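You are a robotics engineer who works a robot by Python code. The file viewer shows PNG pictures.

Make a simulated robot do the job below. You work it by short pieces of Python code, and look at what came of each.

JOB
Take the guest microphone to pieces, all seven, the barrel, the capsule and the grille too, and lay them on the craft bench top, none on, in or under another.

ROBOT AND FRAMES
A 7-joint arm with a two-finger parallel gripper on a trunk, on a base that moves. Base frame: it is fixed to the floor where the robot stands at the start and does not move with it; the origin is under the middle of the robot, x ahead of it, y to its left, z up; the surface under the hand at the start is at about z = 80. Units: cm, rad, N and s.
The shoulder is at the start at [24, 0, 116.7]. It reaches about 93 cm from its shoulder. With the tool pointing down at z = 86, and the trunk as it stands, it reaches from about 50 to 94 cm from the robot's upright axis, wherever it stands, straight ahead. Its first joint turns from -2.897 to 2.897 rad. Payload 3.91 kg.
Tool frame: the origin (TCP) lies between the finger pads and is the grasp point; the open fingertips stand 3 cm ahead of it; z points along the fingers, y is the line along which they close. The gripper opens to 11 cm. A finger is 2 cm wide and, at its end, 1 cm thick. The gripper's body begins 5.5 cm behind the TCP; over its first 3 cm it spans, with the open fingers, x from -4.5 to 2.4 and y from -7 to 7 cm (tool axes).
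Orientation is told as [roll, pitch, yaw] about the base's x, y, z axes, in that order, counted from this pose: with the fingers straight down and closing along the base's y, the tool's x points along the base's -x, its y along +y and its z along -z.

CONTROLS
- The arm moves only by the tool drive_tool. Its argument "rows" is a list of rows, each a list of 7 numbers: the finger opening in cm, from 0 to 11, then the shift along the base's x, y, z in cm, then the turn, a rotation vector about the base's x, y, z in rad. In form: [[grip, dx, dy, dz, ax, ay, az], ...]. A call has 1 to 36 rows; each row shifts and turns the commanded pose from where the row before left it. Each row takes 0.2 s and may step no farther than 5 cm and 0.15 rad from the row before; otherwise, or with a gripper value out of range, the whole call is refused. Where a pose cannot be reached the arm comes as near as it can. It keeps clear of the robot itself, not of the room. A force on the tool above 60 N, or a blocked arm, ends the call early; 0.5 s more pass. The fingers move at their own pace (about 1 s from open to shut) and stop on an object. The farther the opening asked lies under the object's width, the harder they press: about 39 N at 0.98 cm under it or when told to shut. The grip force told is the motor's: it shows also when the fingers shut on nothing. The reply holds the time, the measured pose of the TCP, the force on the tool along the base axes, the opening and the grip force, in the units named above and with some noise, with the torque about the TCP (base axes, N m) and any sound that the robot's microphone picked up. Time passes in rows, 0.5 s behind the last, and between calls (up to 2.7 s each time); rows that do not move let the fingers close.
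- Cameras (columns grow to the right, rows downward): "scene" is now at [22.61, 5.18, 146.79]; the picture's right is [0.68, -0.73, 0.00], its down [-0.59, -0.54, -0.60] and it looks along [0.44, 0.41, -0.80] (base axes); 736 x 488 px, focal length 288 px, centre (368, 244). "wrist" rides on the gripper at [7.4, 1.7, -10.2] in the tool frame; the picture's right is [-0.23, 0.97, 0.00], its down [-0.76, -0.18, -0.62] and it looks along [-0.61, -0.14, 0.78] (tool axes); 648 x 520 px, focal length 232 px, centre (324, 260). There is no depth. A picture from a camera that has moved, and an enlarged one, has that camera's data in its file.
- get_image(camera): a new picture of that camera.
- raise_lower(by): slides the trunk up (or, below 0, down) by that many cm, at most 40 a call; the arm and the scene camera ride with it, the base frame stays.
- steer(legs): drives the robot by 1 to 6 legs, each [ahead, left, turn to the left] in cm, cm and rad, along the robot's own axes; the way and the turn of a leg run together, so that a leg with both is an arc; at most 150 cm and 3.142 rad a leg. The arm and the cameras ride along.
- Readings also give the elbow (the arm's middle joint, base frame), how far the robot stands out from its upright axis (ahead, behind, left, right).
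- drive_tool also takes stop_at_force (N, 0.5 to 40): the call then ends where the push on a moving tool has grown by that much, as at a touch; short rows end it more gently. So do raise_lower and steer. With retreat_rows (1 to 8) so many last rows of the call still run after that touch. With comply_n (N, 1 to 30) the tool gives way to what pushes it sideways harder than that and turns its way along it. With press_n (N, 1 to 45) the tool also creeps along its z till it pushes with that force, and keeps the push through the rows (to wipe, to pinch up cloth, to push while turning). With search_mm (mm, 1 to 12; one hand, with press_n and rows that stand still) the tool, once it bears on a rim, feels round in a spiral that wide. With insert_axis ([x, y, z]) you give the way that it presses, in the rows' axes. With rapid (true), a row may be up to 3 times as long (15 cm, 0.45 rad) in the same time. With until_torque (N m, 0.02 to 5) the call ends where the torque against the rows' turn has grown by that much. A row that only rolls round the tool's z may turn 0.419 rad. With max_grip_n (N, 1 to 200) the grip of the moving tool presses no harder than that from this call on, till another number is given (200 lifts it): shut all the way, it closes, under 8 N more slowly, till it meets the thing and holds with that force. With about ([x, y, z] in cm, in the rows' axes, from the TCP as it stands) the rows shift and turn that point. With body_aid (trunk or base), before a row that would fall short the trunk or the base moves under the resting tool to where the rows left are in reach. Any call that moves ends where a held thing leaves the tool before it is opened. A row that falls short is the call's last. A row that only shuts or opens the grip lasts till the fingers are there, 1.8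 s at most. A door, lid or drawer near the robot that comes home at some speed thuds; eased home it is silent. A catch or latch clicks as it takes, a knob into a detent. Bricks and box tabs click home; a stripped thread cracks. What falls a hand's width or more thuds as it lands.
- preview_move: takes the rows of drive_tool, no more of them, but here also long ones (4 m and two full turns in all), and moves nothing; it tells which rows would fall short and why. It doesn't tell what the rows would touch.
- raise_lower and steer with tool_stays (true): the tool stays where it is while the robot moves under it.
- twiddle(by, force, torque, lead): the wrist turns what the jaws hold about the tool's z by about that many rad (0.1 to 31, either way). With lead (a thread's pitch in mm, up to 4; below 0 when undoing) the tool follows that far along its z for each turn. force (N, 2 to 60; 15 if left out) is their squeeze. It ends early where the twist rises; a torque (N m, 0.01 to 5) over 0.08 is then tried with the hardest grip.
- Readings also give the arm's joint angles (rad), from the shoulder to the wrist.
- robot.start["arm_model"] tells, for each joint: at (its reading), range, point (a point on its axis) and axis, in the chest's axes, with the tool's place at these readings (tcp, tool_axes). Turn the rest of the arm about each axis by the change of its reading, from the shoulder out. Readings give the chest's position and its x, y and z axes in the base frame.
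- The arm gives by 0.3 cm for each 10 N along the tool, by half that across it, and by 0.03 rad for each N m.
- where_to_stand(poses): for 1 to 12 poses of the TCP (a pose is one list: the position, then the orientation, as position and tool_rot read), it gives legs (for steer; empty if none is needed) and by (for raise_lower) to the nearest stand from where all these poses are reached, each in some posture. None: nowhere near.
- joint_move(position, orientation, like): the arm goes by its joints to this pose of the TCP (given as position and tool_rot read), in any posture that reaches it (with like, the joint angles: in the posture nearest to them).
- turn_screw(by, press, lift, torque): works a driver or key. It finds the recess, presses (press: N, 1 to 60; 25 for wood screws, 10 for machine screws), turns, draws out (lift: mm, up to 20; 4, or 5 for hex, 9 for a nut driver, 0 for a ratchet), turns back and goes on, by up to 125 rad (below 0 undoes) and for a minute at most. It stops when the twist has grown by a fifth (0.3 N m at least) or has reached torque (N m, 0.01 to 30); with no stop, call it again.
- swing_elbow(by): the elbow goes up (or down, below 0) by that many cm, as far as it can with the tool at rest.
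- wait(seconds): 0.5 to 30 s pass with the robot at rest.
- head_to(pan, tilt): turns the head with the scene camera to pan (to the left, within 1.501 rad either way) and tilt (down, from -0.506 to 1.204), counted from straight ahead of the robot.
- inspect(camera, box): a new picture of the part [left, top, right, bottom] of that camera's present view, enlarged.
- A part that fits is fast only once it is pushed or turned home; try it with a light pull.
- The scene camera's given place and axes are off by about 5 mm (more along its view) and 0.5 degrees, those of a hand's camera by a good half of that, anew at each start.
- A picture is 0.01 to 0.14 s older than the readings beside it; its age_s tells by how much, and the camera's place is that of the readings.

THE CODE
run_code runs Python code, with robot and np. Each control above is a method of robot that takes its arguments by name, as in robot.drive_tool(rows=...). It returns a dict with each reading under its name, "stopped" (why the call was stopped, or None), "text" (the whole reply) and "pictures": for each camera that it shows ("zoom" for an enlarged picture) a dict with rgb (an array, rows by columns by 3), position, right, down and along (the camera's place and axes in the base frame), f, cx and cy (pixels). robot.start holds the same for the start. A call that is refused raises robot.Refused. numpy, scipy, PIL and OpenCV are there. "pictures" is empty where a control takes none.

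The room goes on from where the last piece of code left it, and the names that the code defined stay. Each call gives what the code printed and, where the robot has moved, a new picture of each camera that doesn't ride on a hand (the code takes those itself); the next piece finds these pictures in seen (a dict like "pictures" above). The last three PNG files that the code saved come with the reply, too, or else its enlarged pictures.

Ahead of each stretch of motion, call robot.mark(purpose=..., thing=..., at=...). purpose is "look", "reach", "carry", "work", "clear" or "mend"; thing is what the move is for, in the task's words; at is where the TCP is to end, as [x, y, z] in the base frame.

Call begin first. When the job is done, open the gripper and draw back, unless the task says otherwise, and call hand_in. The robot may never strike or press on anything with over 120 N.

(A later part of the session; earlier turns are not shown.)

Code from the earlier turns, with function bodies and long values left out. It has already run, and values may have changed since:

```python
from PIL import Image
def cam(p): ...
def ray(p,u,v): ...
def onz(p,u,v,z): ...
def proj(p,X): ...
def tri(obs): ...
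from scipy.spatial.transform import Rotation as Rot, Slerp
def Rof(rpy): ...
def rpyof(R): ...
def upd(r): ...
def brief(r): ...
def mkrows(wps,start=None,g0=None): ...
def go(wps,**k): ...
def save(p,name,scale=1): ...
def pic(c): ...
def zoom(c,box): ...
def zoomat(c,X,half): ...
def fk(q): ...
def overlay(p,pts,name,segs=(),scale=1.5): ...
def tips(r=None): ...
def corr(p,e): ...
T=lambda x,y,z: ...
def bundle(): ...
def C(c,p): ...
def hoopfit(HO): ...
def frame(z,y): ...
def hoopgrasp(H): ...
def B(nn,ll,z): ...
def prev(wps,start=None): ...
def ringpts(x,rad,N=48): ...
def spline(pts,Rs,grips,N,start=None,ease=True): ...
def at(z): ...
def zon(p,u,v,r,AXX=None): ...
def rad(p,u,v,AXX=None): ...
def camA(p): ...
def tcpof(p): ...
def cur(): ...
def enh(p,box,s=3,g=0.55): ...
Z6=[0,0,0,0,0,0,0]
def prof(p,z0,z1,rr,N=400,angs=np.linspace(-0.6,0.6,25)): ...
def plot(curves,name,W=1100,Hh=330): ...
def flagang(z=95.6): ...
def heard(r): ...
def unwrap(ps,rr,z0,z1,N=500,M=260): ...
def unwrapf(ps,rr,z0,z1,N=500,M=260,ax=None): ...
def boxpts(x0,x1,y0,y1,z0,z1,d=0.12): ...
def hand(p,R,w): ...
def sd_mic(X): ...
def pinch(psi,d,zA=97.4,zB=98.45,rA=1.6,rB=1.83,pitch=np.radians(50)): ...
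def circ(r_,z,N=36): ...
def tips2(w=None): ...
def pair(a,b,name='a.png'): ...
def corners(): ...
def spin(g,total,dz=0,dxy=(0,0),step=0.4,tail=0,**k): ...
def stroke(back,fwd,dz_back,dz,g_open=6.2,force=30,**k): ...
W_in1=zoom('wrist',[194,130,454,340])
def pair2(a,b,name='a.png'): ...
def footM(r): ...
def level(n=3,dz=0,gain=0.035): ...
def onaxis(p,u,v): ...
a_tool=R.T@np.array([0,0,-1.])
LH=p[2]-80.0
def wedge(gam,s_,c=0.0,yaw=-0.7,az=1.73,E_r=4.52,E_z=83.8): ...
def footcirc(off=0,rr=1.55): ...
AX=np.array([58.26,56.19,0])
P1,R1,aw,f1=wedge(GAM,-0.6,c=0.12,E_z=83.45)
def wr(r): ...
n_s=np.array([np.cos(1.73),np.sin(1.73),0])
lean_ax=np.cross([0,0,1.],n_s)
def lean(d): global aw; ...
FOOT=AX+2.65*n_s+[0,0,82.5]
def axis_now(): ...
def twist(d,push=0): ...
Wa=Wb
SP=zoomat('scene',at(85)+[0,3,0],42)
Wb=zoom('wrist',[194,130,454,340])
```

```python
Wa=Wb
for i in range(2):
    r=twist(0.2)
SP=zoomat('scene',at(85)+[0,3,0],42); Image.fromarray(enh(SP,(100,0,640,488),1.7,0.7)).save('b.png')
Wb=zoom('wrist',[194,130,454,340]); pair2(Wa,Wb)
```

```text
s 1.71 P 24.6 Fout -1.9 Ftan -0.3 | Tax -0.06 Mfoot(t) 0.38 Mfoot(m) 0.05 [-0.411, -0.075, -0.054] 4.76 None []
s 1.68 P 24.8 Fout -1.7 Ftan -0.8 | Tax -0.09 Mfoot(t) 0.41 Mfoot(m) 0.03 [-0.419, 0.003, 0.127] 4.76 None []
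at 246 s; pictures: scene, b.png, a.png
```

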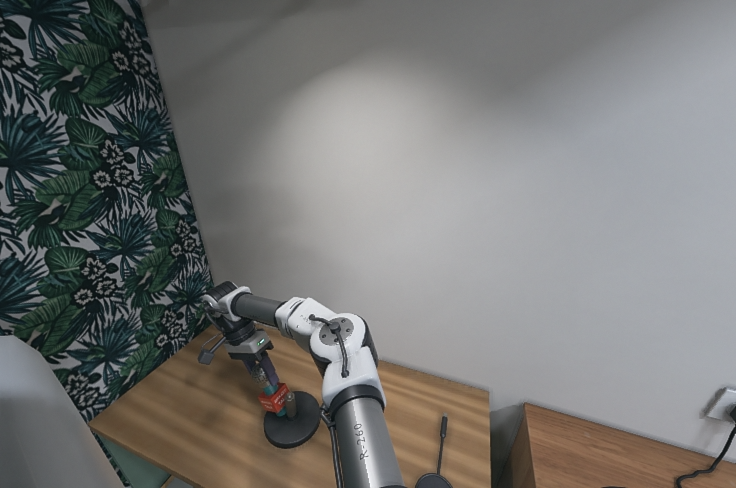

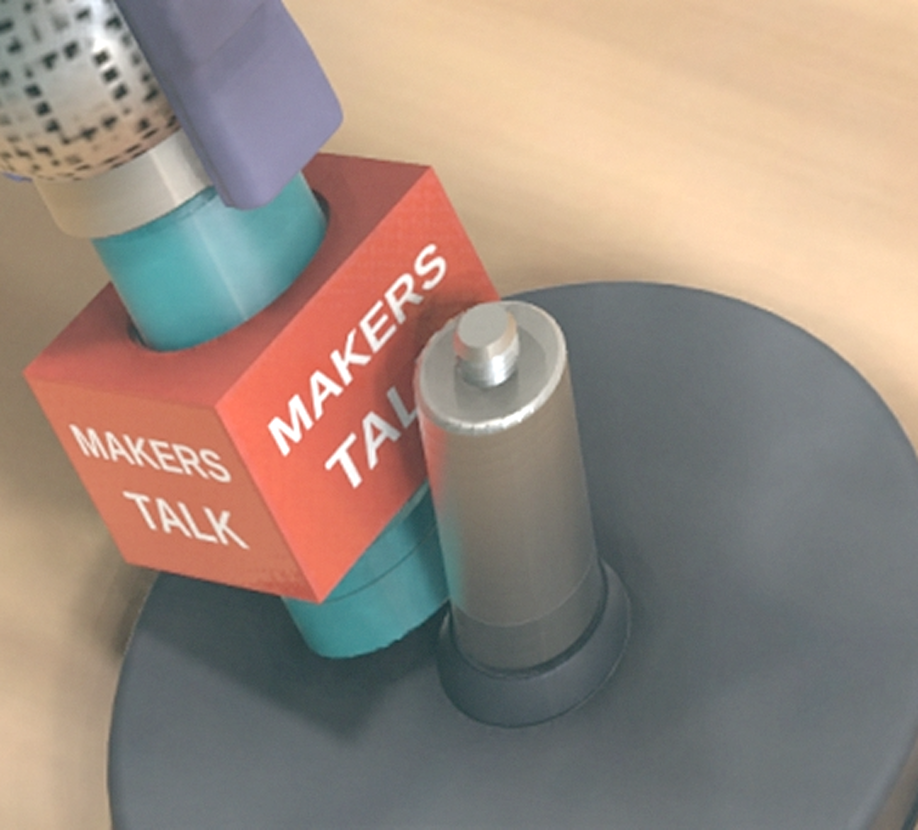

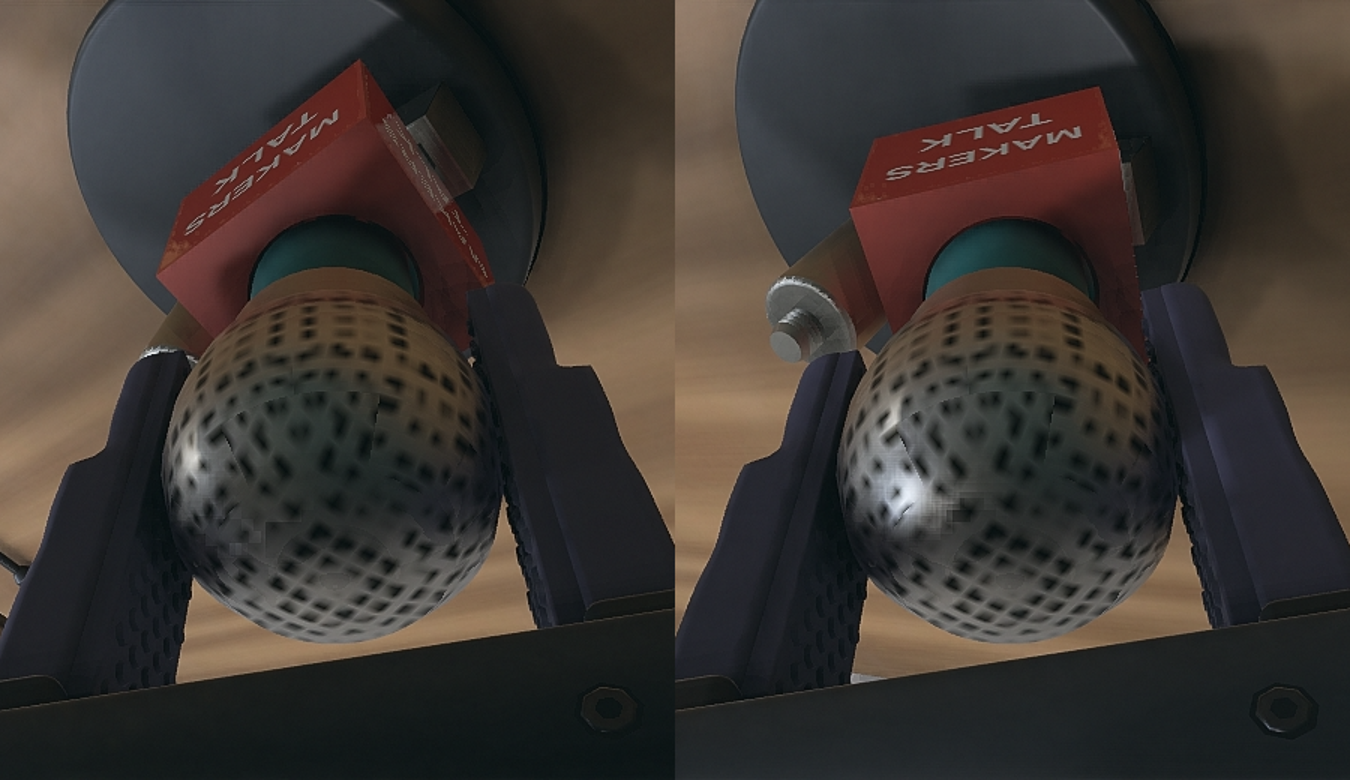

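```python
robot.mark(purpose="carry", thing="barrel", at=[60,40,92])
at_,_=axis_now(); print(at_,aw)
r=upd(robot.drive_tool(rows=[[0,*(-at_*0.32),*(-lean_ax*0.008)]]*4+[Z6]*2,about=(at_*11).tolist())); wr(r)
p,R=cur()
r=go([(p-at_*1.5,None,0,0.35),(p-at_*6.5,None,0,0.5)],stop_at_force=8)
p,R=cur()
SP=zoomat('scene',at(91)+[0,5,0],62); overlay(C('s',SP),footcirc()+footcirc(9.0,1.85),'sz.png',tips2())
Wb=zoom('wrist',[194,130,454,340]); pair2(W_in1,Wb)
```

```text
[ 0.09 -0.39 -0.92] [ 0.06 -0.4  -0.91]
s 1.72 P 0.4 Fout 1.0 Ftan -1.6 | Tax -0.01 Mfoot(t) -0.01 Mfoot(m) 0.01 [-0.394, 0.015, 0.128] 4.76 None []
t 251.3 pos [56.31, 65.63, 99.48] rot [-0.398, 0.007, 0.131] F [0.6, 0.3, -3.5] T [0.06, 0.03, -0.02] w 4.76 ff 38.5 stop None
  q [-0.764, 1.689, -1.778, 0.867, -1.377, 1.887, -1.67] elbow [53.46, 37.35, 120.32]
  > joints allow a turn about the tool's z of: [4.712, -1.222]
at 251 s; pictures: scene, sz.png, a.png
```

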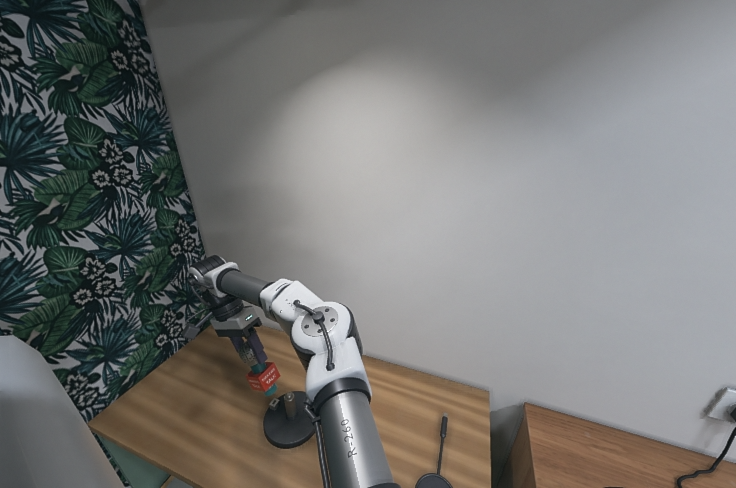

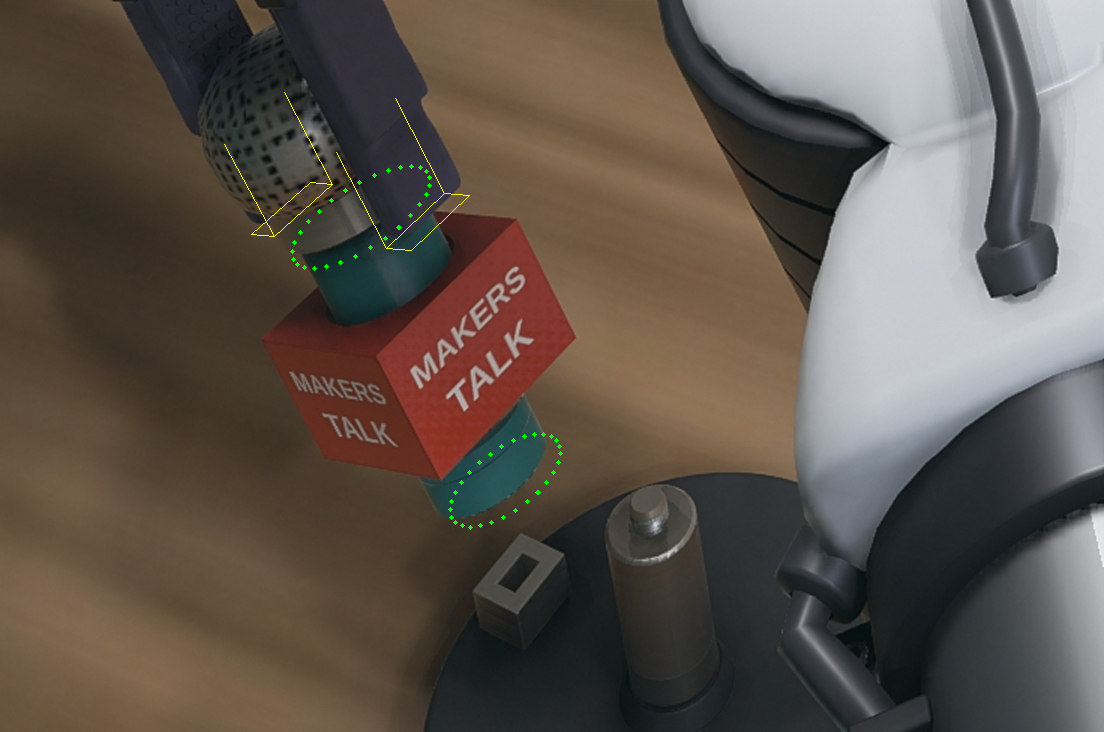

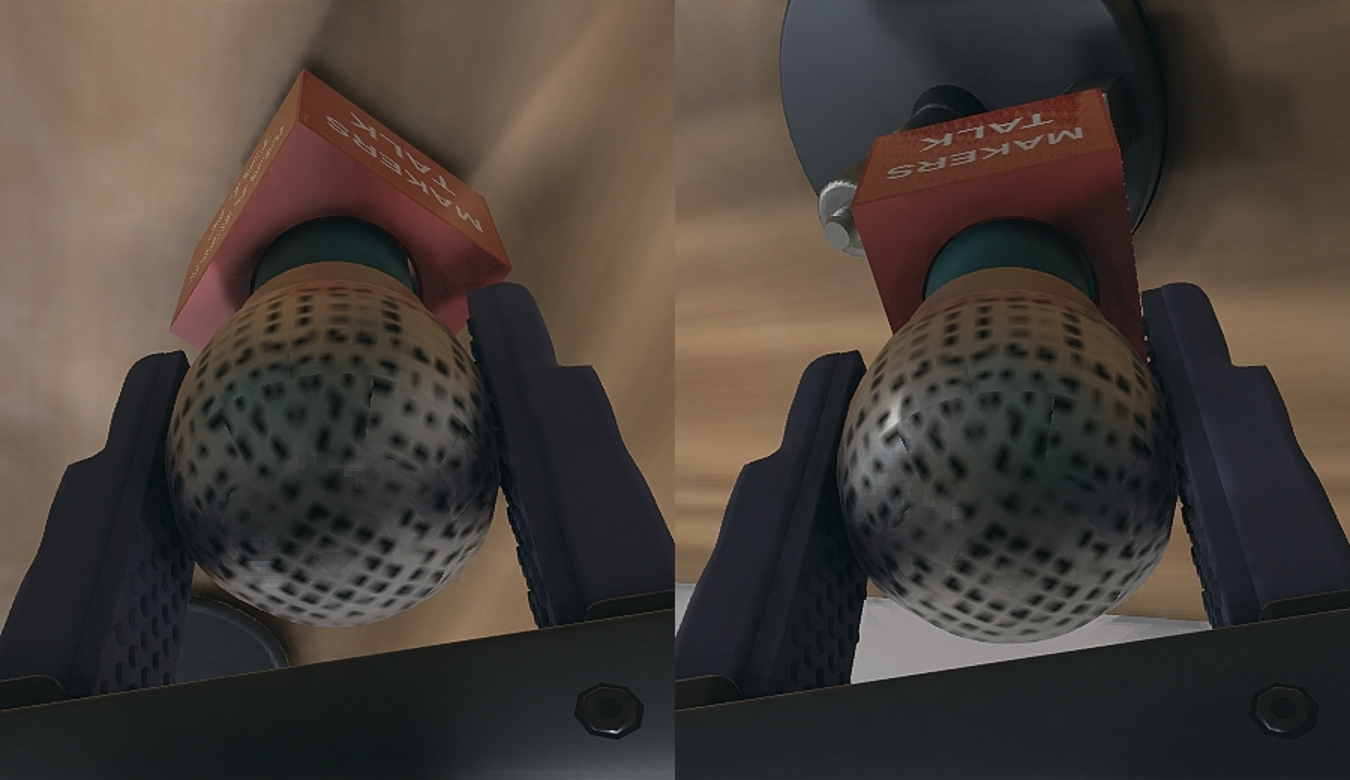

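```python
a_tool=np.array([0.015,0.01,1.0]); a_tool/=np.linalg.norm(a_tool)
def Rhead(yaw): return Rof([0,0,yaw])@Rot.from_rotvec(np.cross(a_tool,[0,0,1.])).as_matrix()
Q=B(69,24,0)
p,R=cur()
robot.mark(purpose="carry", thing="barrel", at=(Q+[0,0,92]).round(1).tolist())
rows,Ps,RR=spline([p+[1,0,5],np.array([63.5,58,104.5]),Q+[0.7,4,101],Q+[0,0,93.2]],[(0.3,Rhead(-1.0)),(0.65,Rhead(-2.5)),(0.97,Rhead(-3.9))],[(0,0),(1,0)],36,ease=False)
print([(round(float(np.hypot(*(X+LH*(Rr@a_tool)-AX)[:2])),1),round(float((X+LH*(Rr@a_tool))[2]),1)) for X,Rr in zip(Ps[::2],RR[::2])])
print(robot.preview_move(rows=rows)['text'])
r=upd(robot.drive_tool(rows=rows)); brief(r)
r=go([(Q+[0,0,91.2],Rhead(-3.9),0,0.25)],stop_at_force=5)
p,R=cur(); print(p,rpyof(R))
SP=zoomat('scene',Q+[0,0,87],50); save(SP,'sz.png',1.5)
```

```text
max step 1.42 0.122 knots [0.   0.13 0.39 0.77 1.  ]
[(5.2, 88.2), (6.0, 90.7), (6.7, 92.4), (7.3, 92.5), (6.9, 92.4), (6.5, 92.4), (6.0, 92.4), (5.6, 92.4), (5.2, 92.3), (5.4, 92.1), (6.4, 91.6), (8.0, 91.1), (9.7, 90.4), (11.2, 89.6), (12.6, 88.8), (13.7, 87.5), (14.6, 85.6), (15.5, 83.5), (16.1, 81.1)]
every row is in reach
t 259.1 pos [60.67, 40.08, 93.26] rot [-0.01, -0.019, 2.388] F [0.1, 0.4, -1.8] T [-0.03, -0.01, 0.02] w 4.76 ff 38.5 stop None
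  q [0.223, 1.847, -1.833, 2.068, -1.438, 1.192, 2.538] elbow [64.78, 5.76, 126.09]
  > joints allow a turn about the tool's z of: [0.524, -5.411]
t 261.4 pos [60.87, 40.39, 92.06] rot [-0.005, -0.01, 2.377] F [-0.2, 0.6, -2.9] T [0.02, 0.02, -0.02] w 4.76 ff 38.4 stop stopped in row 9: the force on the tool changed by as much as was asked; the commanded pose now lies on the row's line, as far along as the tool got
  q [0.202, 1.831, -1.859, 2.046, -1.456, 1.189, 2.546] elbow [64.82, 6.46, 125.22]
  > joints allow a turn about the tool's z of: [0.524, -5.411]
  > stopped in row 9: the force on the tool changed by as much as was asked; the commanded pose now lies on the row's line, as far along as the tool got
[60.96 40.29 92.19] [-0.   -0.01  2.38]
at 261 s; pictures: scene, sz.png
```

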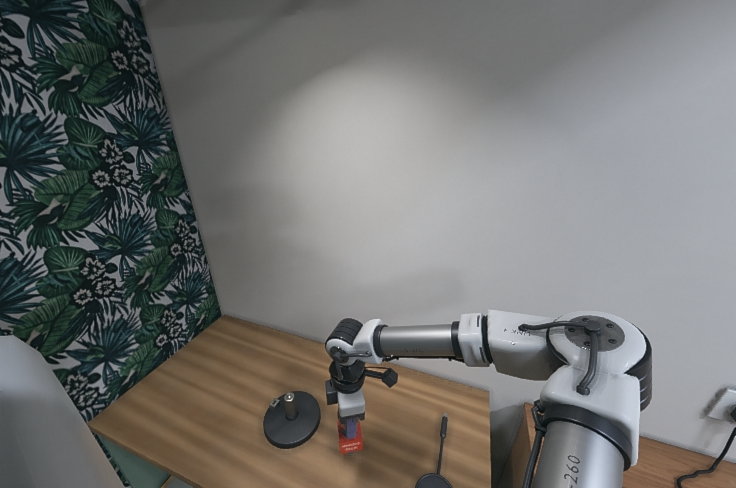

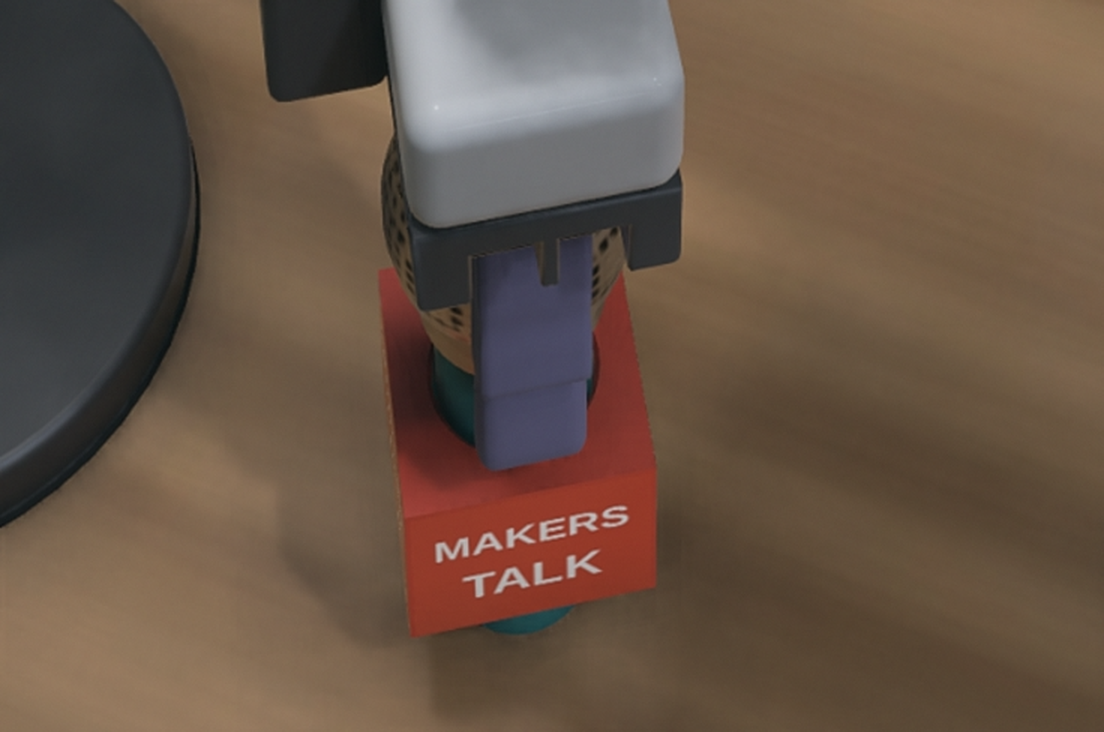

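```python
r=upd(robot.drive_tool(rows=[[0,0,0,-0.06,0,0,0],[5.8,0,0,0,0,0,0],[5.8,0,0,0,0,0,0],[5.8,0,0,0,0,0,0]])); brief(r)
BOX2=[194,130,454,340]
Wc=zoom('wrist',BOX2)
p,R=cur(); print(p,rpyof(R))
def sph(p_,c,rad_,N=48):
    o=np.array(p_['position']); v=c-o; D=np.linalg.norm(v); v/=D; e1=np.cross(v,[0,0.3,1]); e1/=np.linalg.norm(e1); e2=np.cross(v,e1)
    c2=o+v*(D-rad_**2/D); r2=rad_*np.sqrt(1-rad_**2/D**2)
    return [c2+r2*(np.cos(q)*e1+np.sin(q)*e2) for q in np.linspace(0,2*np.pi,N,endpoint=False)]
wc=C('w',Wc); overlay(wc,sph(wc,np.array([p[0],p[1],91.9]),2.43),'wz.png',tips2())
```

```text
t 262.7 pos [60.83, 40.35, 92.06] rot [-0.005, -0.011, 2.377] F [0.4, 0.2, 0.6] T [0.02, -0.02, 0.01] w 5.76 ff 0.0 stop None
  q [0.204, 1.833, -1.861, 2.051, -1.461, 1.185, 2.552] elbow [64.78, 6.49, 125.23]
  > mean force: [0.06, -0.03, 0.14]
  > joints allow a turn about the tool's z of: [0.524, -5.411]
[60.77 40.27 92.1 ] [-0.01 -0.01  2.38]
at 263 s; pictures: scene, wz.png
```

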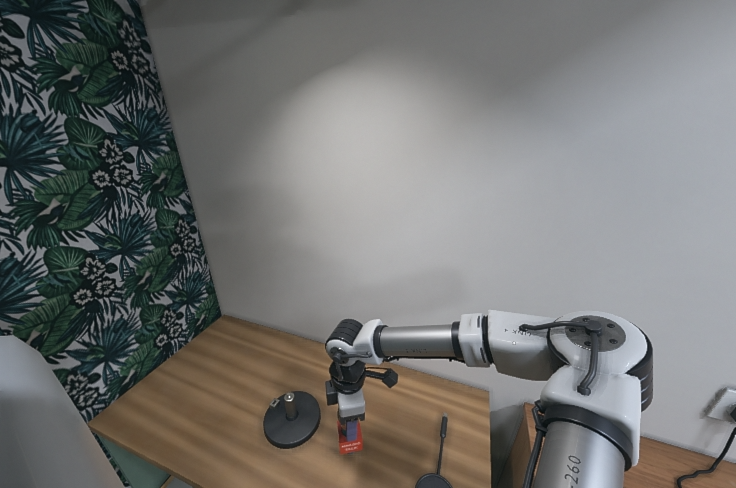

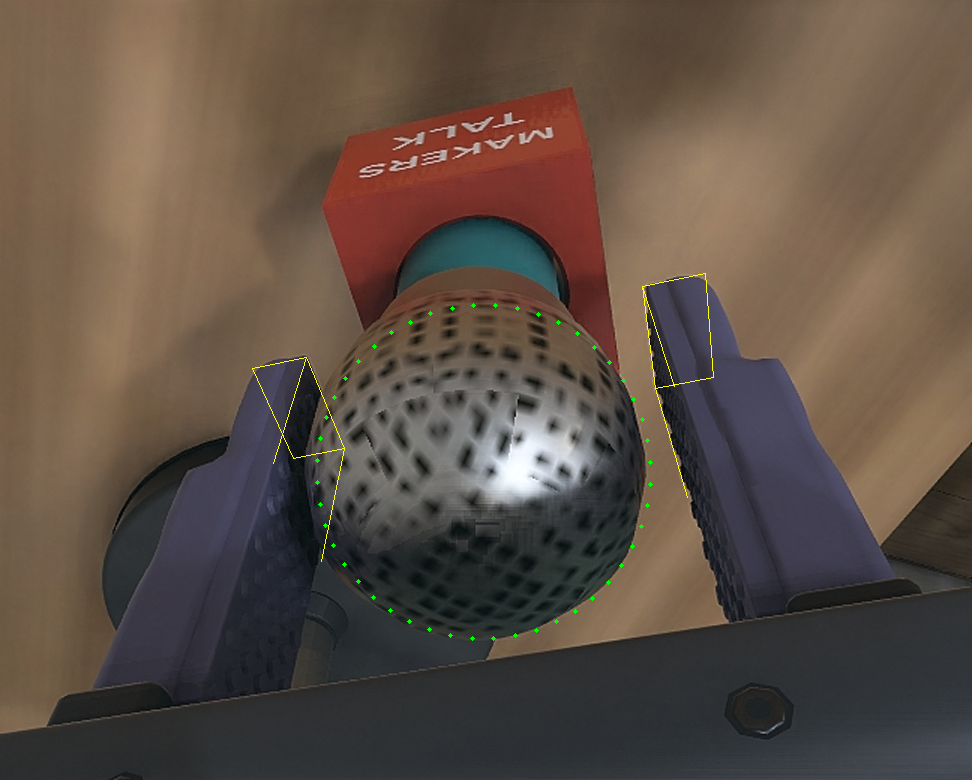

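```python
HQ=p-0.12*np.array(wc['right']); HQ[2]=0
robot.mark(purpose="work", thing="grille", at=(HQ+[0,0,92.7]).round(1).tolist())
r=go([(HQ+[0,0,92.7],Rof([0,0,2.38]),5.8,0.5)])
r=upd(robot.drive_tool(rows=[Z6],max_grip_n=200))
r=upd(robot.drive_tool(rows=[[0,0,0,-0.3,0,0,0]]*4+[Z6]*2)); LF=0.127
M,F,T_=footM(r); print(M,F,T_,r['tool_rot'],r['position'],r['gripper_width'])
SA=zoomat('scene',HQ+[0,0,86],45)
r=spin(0,1.6,tail=2,step=0.3)
M,F,T_=footM(r); print(M,F,T_)
SB=zoomat('scene',HQ+[0,0,86],45)
Image.fromarray(np.hstack([enh(SA,(180,0,560,488),1.6,0.7),enh(SB,(180,0,560,488),1.6,0.7)])).save('b.png')
```

```text
t 263.6 pos [61.12, 40.47, 92.61] rot [-0.005, -0.002, 2.378] F [0.0, 0.8, 0.4] T [0.01, 0.03, -0.03] w 5.76 ff 0.1 stop None
  q [0.202, 1.843, -1.85, 2.047, -1.449, 1.197, 2.548] elbow [64.85, 6.33, 125.68]
  > joints allow a turn about the tool's z of: [0.524, -5.411]
[0.12 0.26] [ 0.82 -2.85 28.82] [-0.24  0.16 -0.01] [-0.005, 0.0, 2.378] [61.1, 40.52, 92.62] 4.79
t 268.0 pos [60.97, 40.45, 92.7] rot [0.0, 0.004, -2.303] F [2.5, -2.6, 29.3] T [-0.14, 0.07, -0.01] w 4.79 ff 38.9 stop None
  q [0.208, 1.796, -1.822, 2.042, -1.48, 1.248, 0.953] elbow [64.9, 6.3, 124.38]
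  > mean force: [1.06, -2.64, 30.21]
  > joints allow a turn about the tool's z of: [2.094, -3.84]
[0.2 0.2] [ 1.06 -2.64 30.21] [-0.14  0.07 -0.01]
at 268 s; pictures: scene, b.png
```

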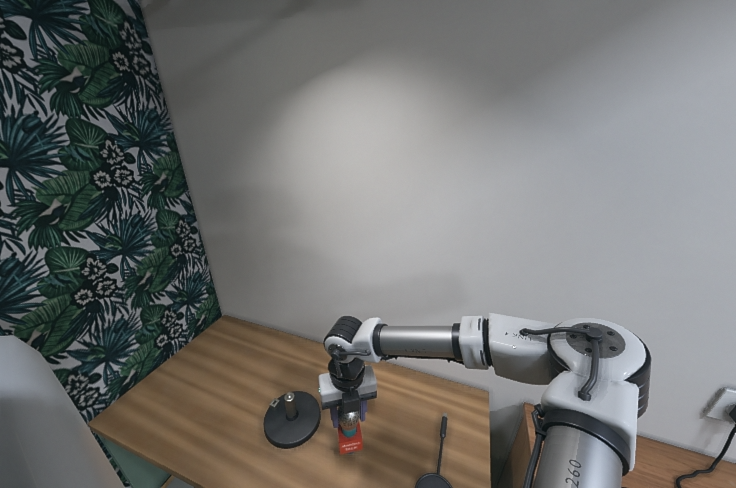

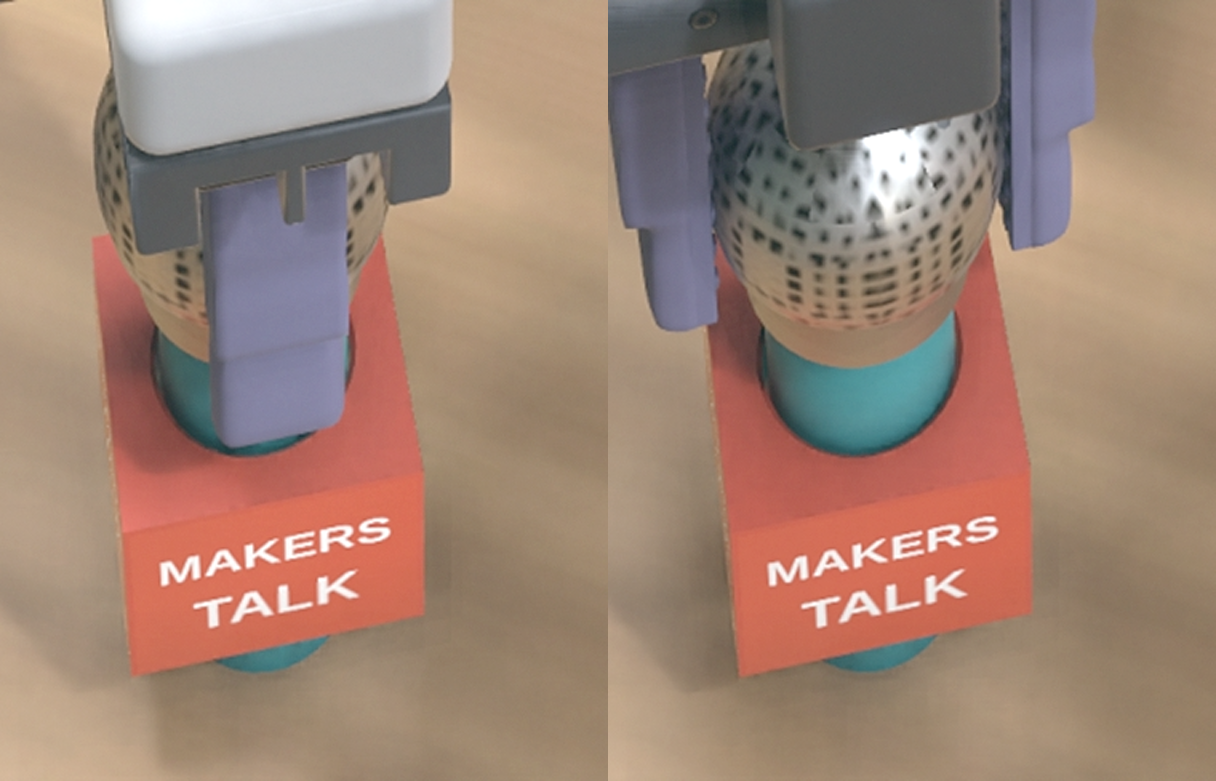

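```python
r=spin(0,3.7,dz=0.45,tail=2)
SB=zoomat('scene',HQ+[0,0,86],45)
def weigh(up):
    r=upd(robot.drive_tool(rows=[[0,0,0,up/4,0,0,0]]*4+[Z6]*4)); print('weigh',r['mean force'],r['position'],r['tool_rot'],r['stopped'],heard(r)); return r
r=weigh(r['mean force'][2]/24+0.5)
SC=zoomat('scene',HQ+[0,0,86],45)
Image.fromarray(np.hstack([enh(SB,(180,0,560,488),1.6,0.7),enh(SC,(180,0,560,488),1.6,0.7)])).save('b.png')
```

```text
t 270.4 pos [61.11, 40.51, 92.72] rot [-0.007, 0.003, 1.394] F [1.3, -1.4, 20.1] T [-0.14, 0.09, 0.0] w 4.79 ff 39.0 stop None
  q [0.222, 1.735, -1.777, 2.042, -1.518, 1.318, -2.737] elbow [65.19, 5.77, 122.22]
  > mean force: [0.79, -1.74, 21.03]
  > joints allow a turn about the tool's z of: [5.76, -0.175]
weigh [-0.04, -0.32, -2.62] [61.04, 40.23, 93.06] [-0.005, 0.003, 1.393] None []
at 272 s; pictures: scene, b.png
```

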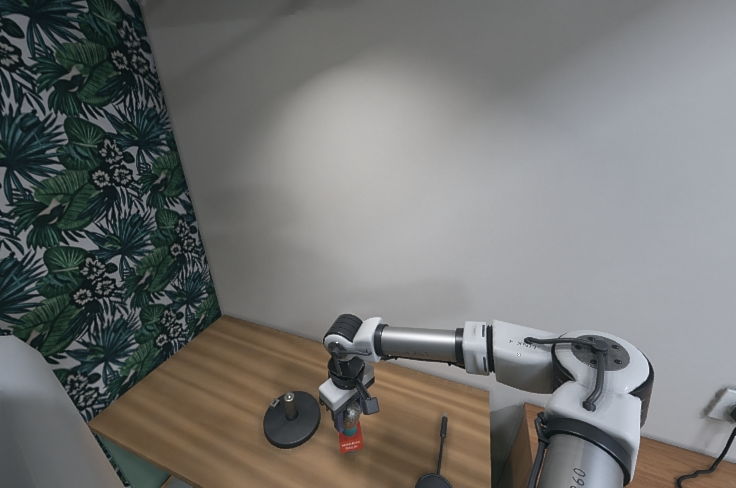

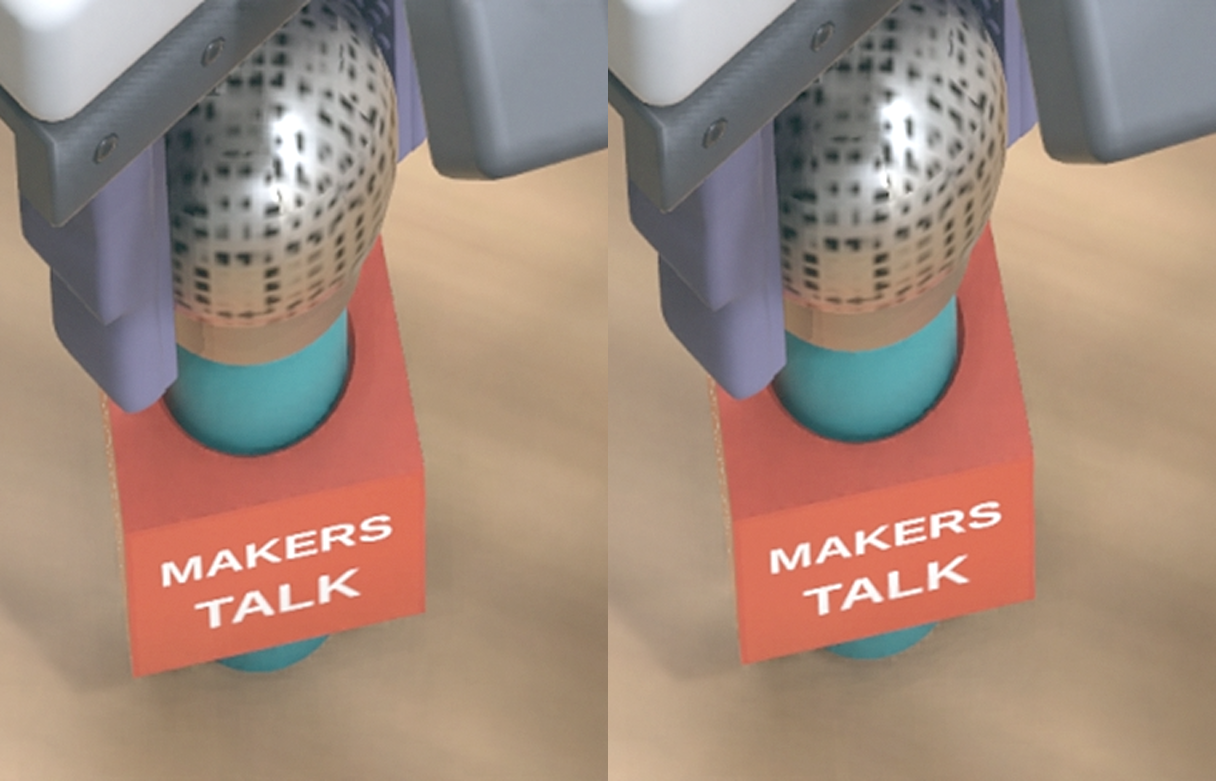

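```python
for k in range(3):
    r=spin(0,-5.3)
    r=upd(robot.drive_tool(rows=[[0,0,0,-0.3,0,0,0]]*4))
    r=spin(0,5.3,dz=0.15,tail=2,until_torque=0.35)
    if r['stopped'] or heard(r): break
    r=weigh(1.2)
    if r['mean force'][2]>-1.5: break
SC=zoomat('scene',HQ+[0,0,87],45); save(SC,'sz.png',1.5)
Wc=zoom('wrist',BOX2); save(Wc,'wz.png',1.5)
```

```text
t 275.3 pos [61.01, 40.21, 93.1] rot [-0.001, -0.003, 2.38] F [0.1, 1.2, -2.9] T [0.0, 0.0, 0.04] w 4.79 ff 39.0 stop None
  q [0.187, 1.902, -1.881, 2.047, -1.4, 1.15, 2.532] elbow [64.25, 7.23, 127.65]
  > joints allow a turn about the tool's z of: [0.524, -5.411]
t 279.8 pos [61.07, 40.39, 92.82] rot [-0.006, 0.0, 1.399] F [0.2, -1.4, 15.6] T [-0.17, 0.05, -0.06] w 4.79 ff 38.8 stop None
  q [0.223, 1.737, -1.777, 2.042, -1.517, 1.316, -2.744] elbow [65.3, 5.49, 122.15]
  > mean force: [0.18, -0.93, 16.15]
  > joints allow a turn about the tool's z of: [5.76, -0.175]
weigh [0.04, -0.15, -2.71] [61.04, 40.29, 93.14] [-0.005, -0.001, 1.4] None []
t 284.7 pos [61.09, 40.28, 93.22] rot [-0.003, 0.0, 2.381] F [-0.1, -0.1, -2.1] T [-0.03, -0.03, -0.02] w 4.79 ff 39.0 stop None
  q [0.185, 1.92, -1.888, 2.051, -1.389, 1.136, 2.531] elbow [64.06, 7.31, 128.34]
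  > joints allow a turn about the tool's z of: [0.524, -5.411]
t 289.0 pos [61.06, 40.32, 92.96] rot [-0.007, 0.003, 1.394] F [-0.6, -1.9, 13.8] T [-0.16, 0.06, -0.03] w 4.79 ff 38.4 stop None
  q [0.223, 1.74, -1.777, 2.044, -1.513, 1.316, -2.738] elbow [65.11, 5.37, 122.2]
  > mean force: [-0.15, -1.82, 14.15]
  > joints allow a turn about the tool's z of: [5.76, -0.175]
weigh [-0.12, 0.15, -2.64] [61.1, 40.42, 93.4] [-0.003, 0.002, 1.393] None []
t 294.5 pos [61.1, 40.39, 93.35] rot [-0.005, -0.003, 2.384] F [-0.5, -0.1, -2.9] T [-0.04, 0.04, -0.02] w 4.79 ff 38.8 stop None
  q [0.183, 1.929, -1.892, 2.051, -1.381, 1.127, 2.524] elbow [63.86, 7.29, 128.54]
  > joints allow a turn about the tool's z of: [0.524, -5.411]
t 298.9 pos [60.97, 40.39, 93.07] rot [-0.006, 0.002, 1.396] F [0.4, -1.5, 14.1] T [-0.11, 0.13, -0.03] w 4.79 ff 38.6 stop None
  q [0.223, 1.738, -1.773, 2.042, -1.513, 1.318, -2.744] elbow [65.2, 5.56, 122.63]
  > mean force: [-0.07, -1.22, 13.73]
  > joints allow a turn about the tool's z of: [5.76, -0.175]
weigh [0.15, -0.06, -2.58] [60.98, 40.23, 93.47] [-0.006, 0.002, 1.397] None []
at 301 s; pictures: scene, sz.png, wz.png
```

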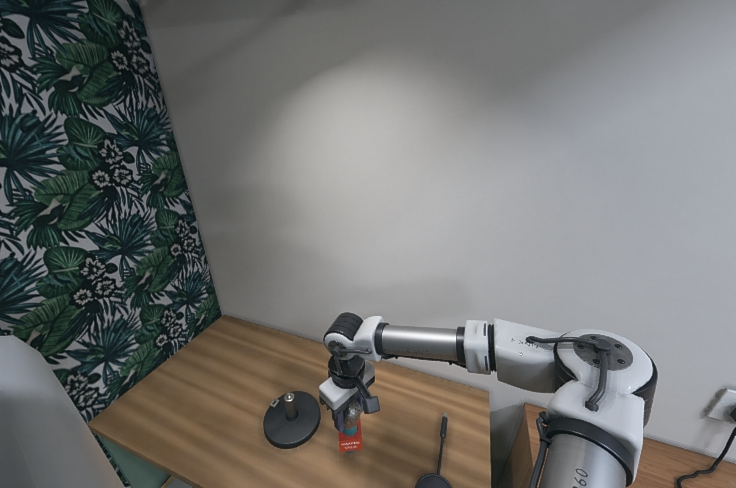

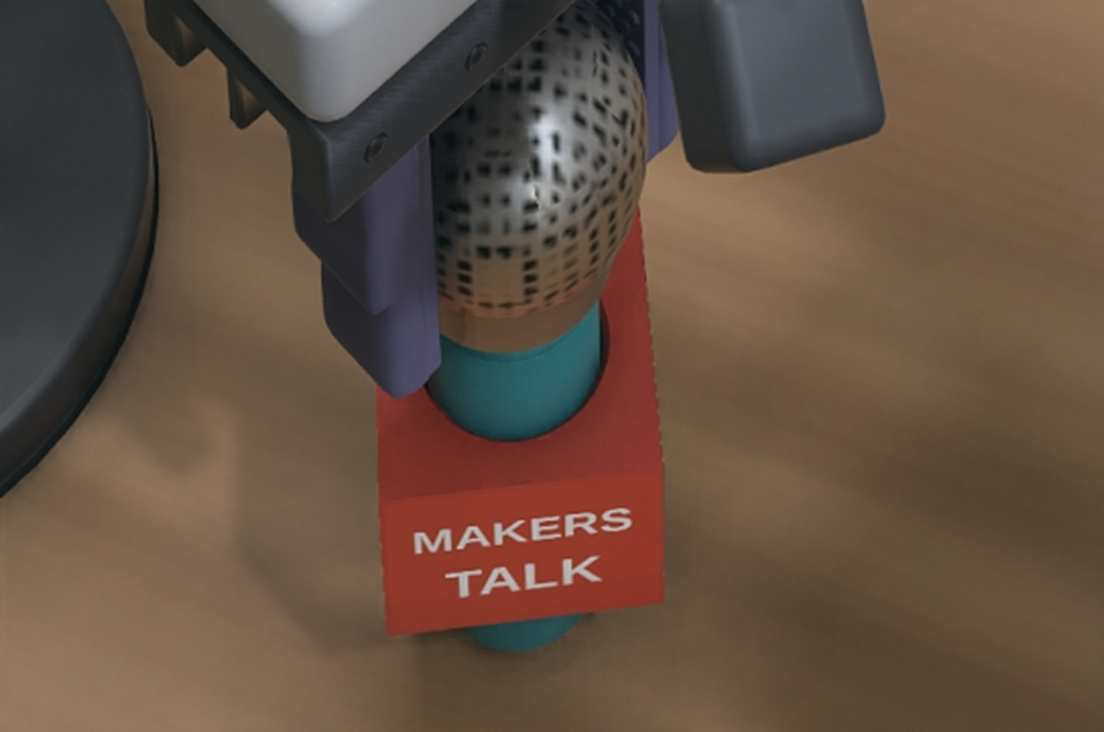

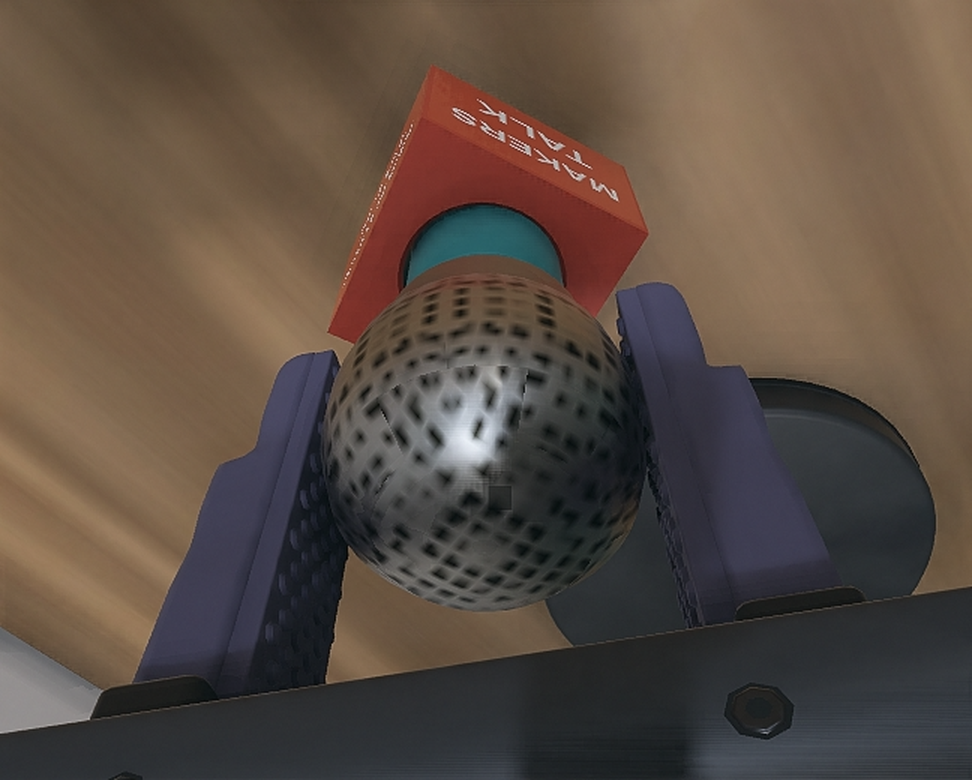

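```python
for k in range(2):
    r=spin(0,-5.3)
    r=upd(robot.drive_tool(rows=[[0,0,0,-0.3,0,0,0]]*4))
    r=spin(0,5.3,dz=0.13,tail=2,until_torque=0.35)
    if r['stopped'] or heard(r): break
    r=weigh(1.2)
    if r['mean force'][2]>-1.5: break
SC=zoomat('scene',HQ+[0,0,87],45); save(SC,'sz.png',1.5)
Wc=zoom('wrist',BOX2); save(Wc,'wz.png',1.5)
```

```text
t 303.9 pos [60.98, 40.28, 93.57] rot [-0.004, 0.002, 2.383] F [0.0, 0.8, -1.2] T [0.0, -0.01, 0.03] w 4.79 ff 38.1 stop None
  q [0.199, 1.883, -1.85, 2.051, -1.412, 1.185, 2.536] elbow [64.34, 6.69, 127.26]
  > joints allow a turn about the tool's z of: [0.524, -5.411]
t 308.5 pos [61.08, 40.47, 93.0] rot [-0.003, 0.002, 1.395] F [-1.4, -1.5, 11.8] T [-0.13, 0.09, -0.01] w 4.79 ff 39.3 stop None
  q [0.227, 1.724, -1.761, 2.04, -1.517, 1.335, -2.745] elbow [65.24, 5.55, 122.1]
  > mean force: [-1.56, -0.51, 10.93]
  > joints allow a turn about the tool's z of: [5.76, -0.175]
weigh [-0.03, -0.33, -0.67] [61.11, 40.26, 93.74] [-0.003, -0.001, 1.398] None []
at 310 s; pictures: scene, sz.png, wz.png
```

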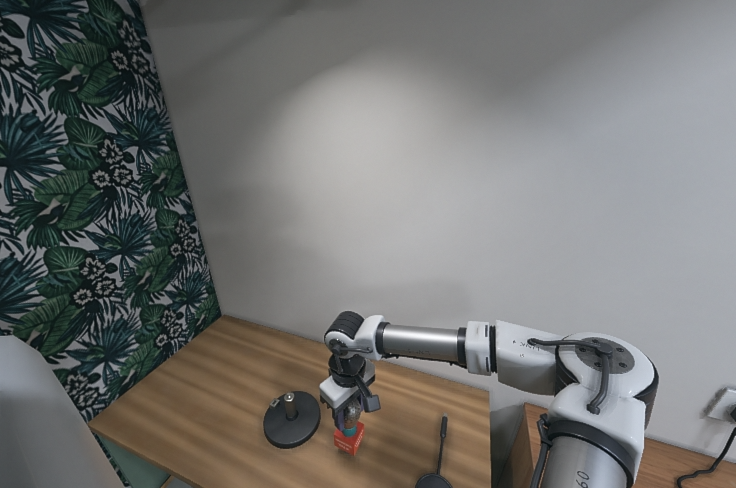

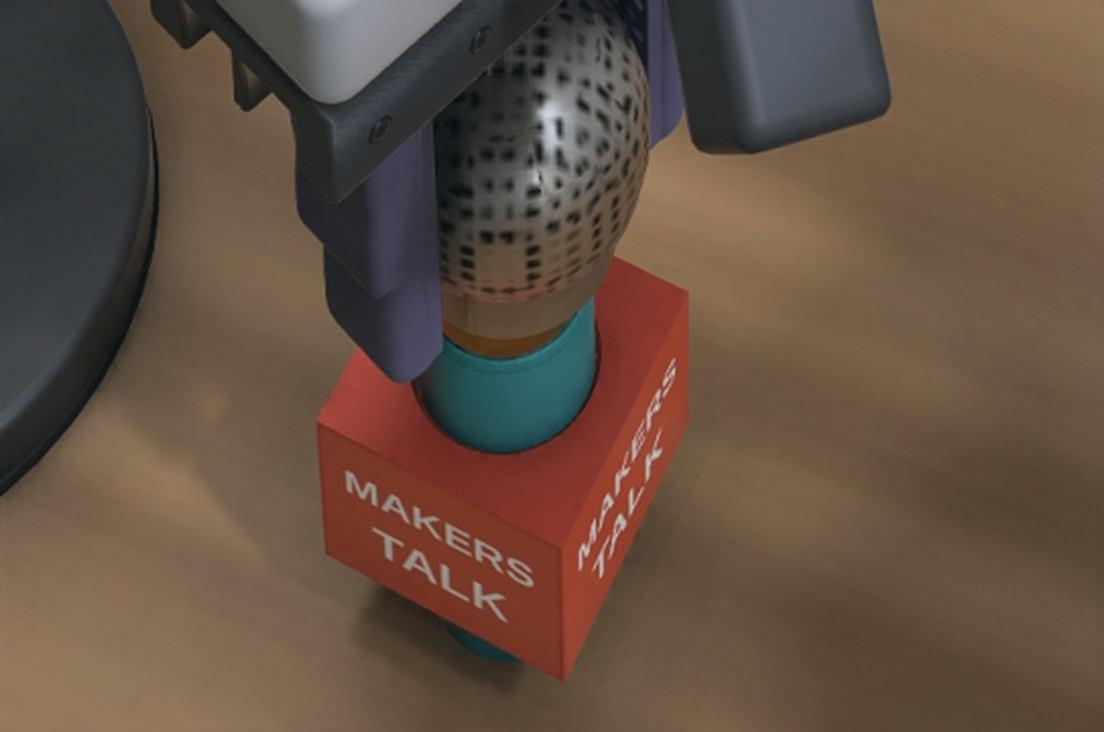

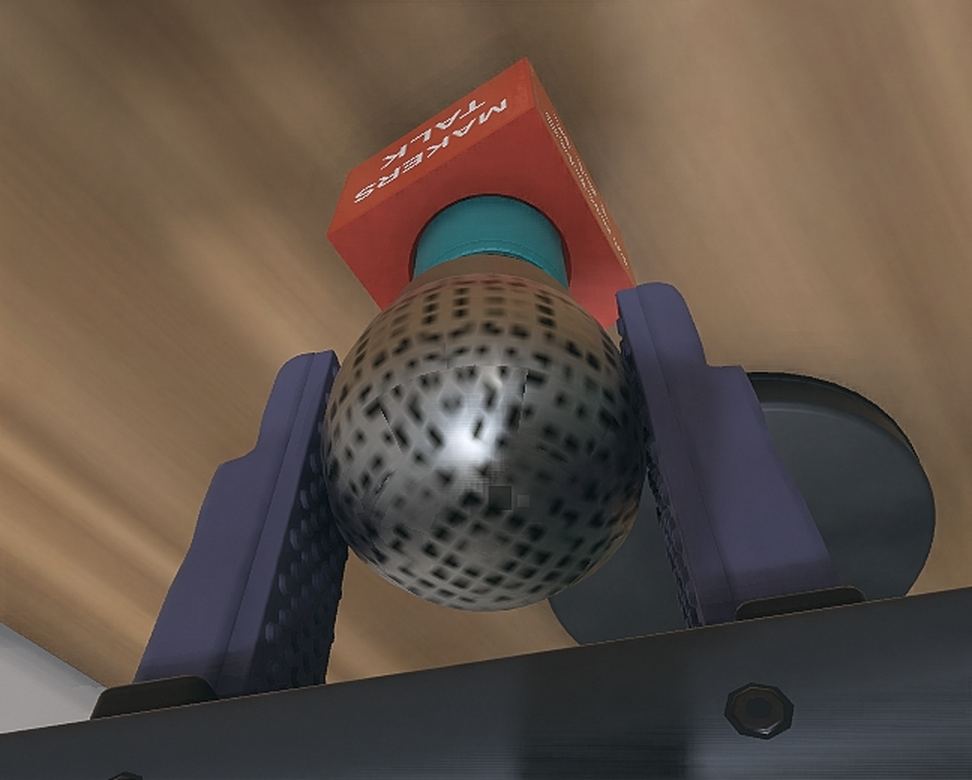

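```python
p,R=cur()
GQ=B(82,27,0)
robot.mark(purpose="carry", thing="grille", at=(GQ+[0,0,83.7]).round(1).tolist())
d=0.08*np.array(Wc['right']); d[2]=0
r=go([(p+d+[0,0,1.5],None,0,0.4),(p+d+[0,0,5],None,0,0.7)],stop_at_force=3)
SC=zoomat('scene',HQ+[0,0,89],45); save(SC,'sz.png',1.5)
Wc=zoom('wrist',BOX2); save(Wc,'wz.png',1.5)
```

```text
t 312.8 pos [60.93, 40.46, 98.65] rot [-0.003, -0.001, 1.398] F [0.3, 0.6, -0.6] T [-0.01, 0.03, 0.0] w 4.79 ff 38.6 stop None
  q [0.251, 1.794, -1.648, 2.049, -1.407, 1.401, -2.765] elbow [64.89, 4.8, 124.72]
  > joints allow a turn about the tool's z of: [5.76, -0.175]
at 313 s; pictures: scene, sz.png, wz.png
```

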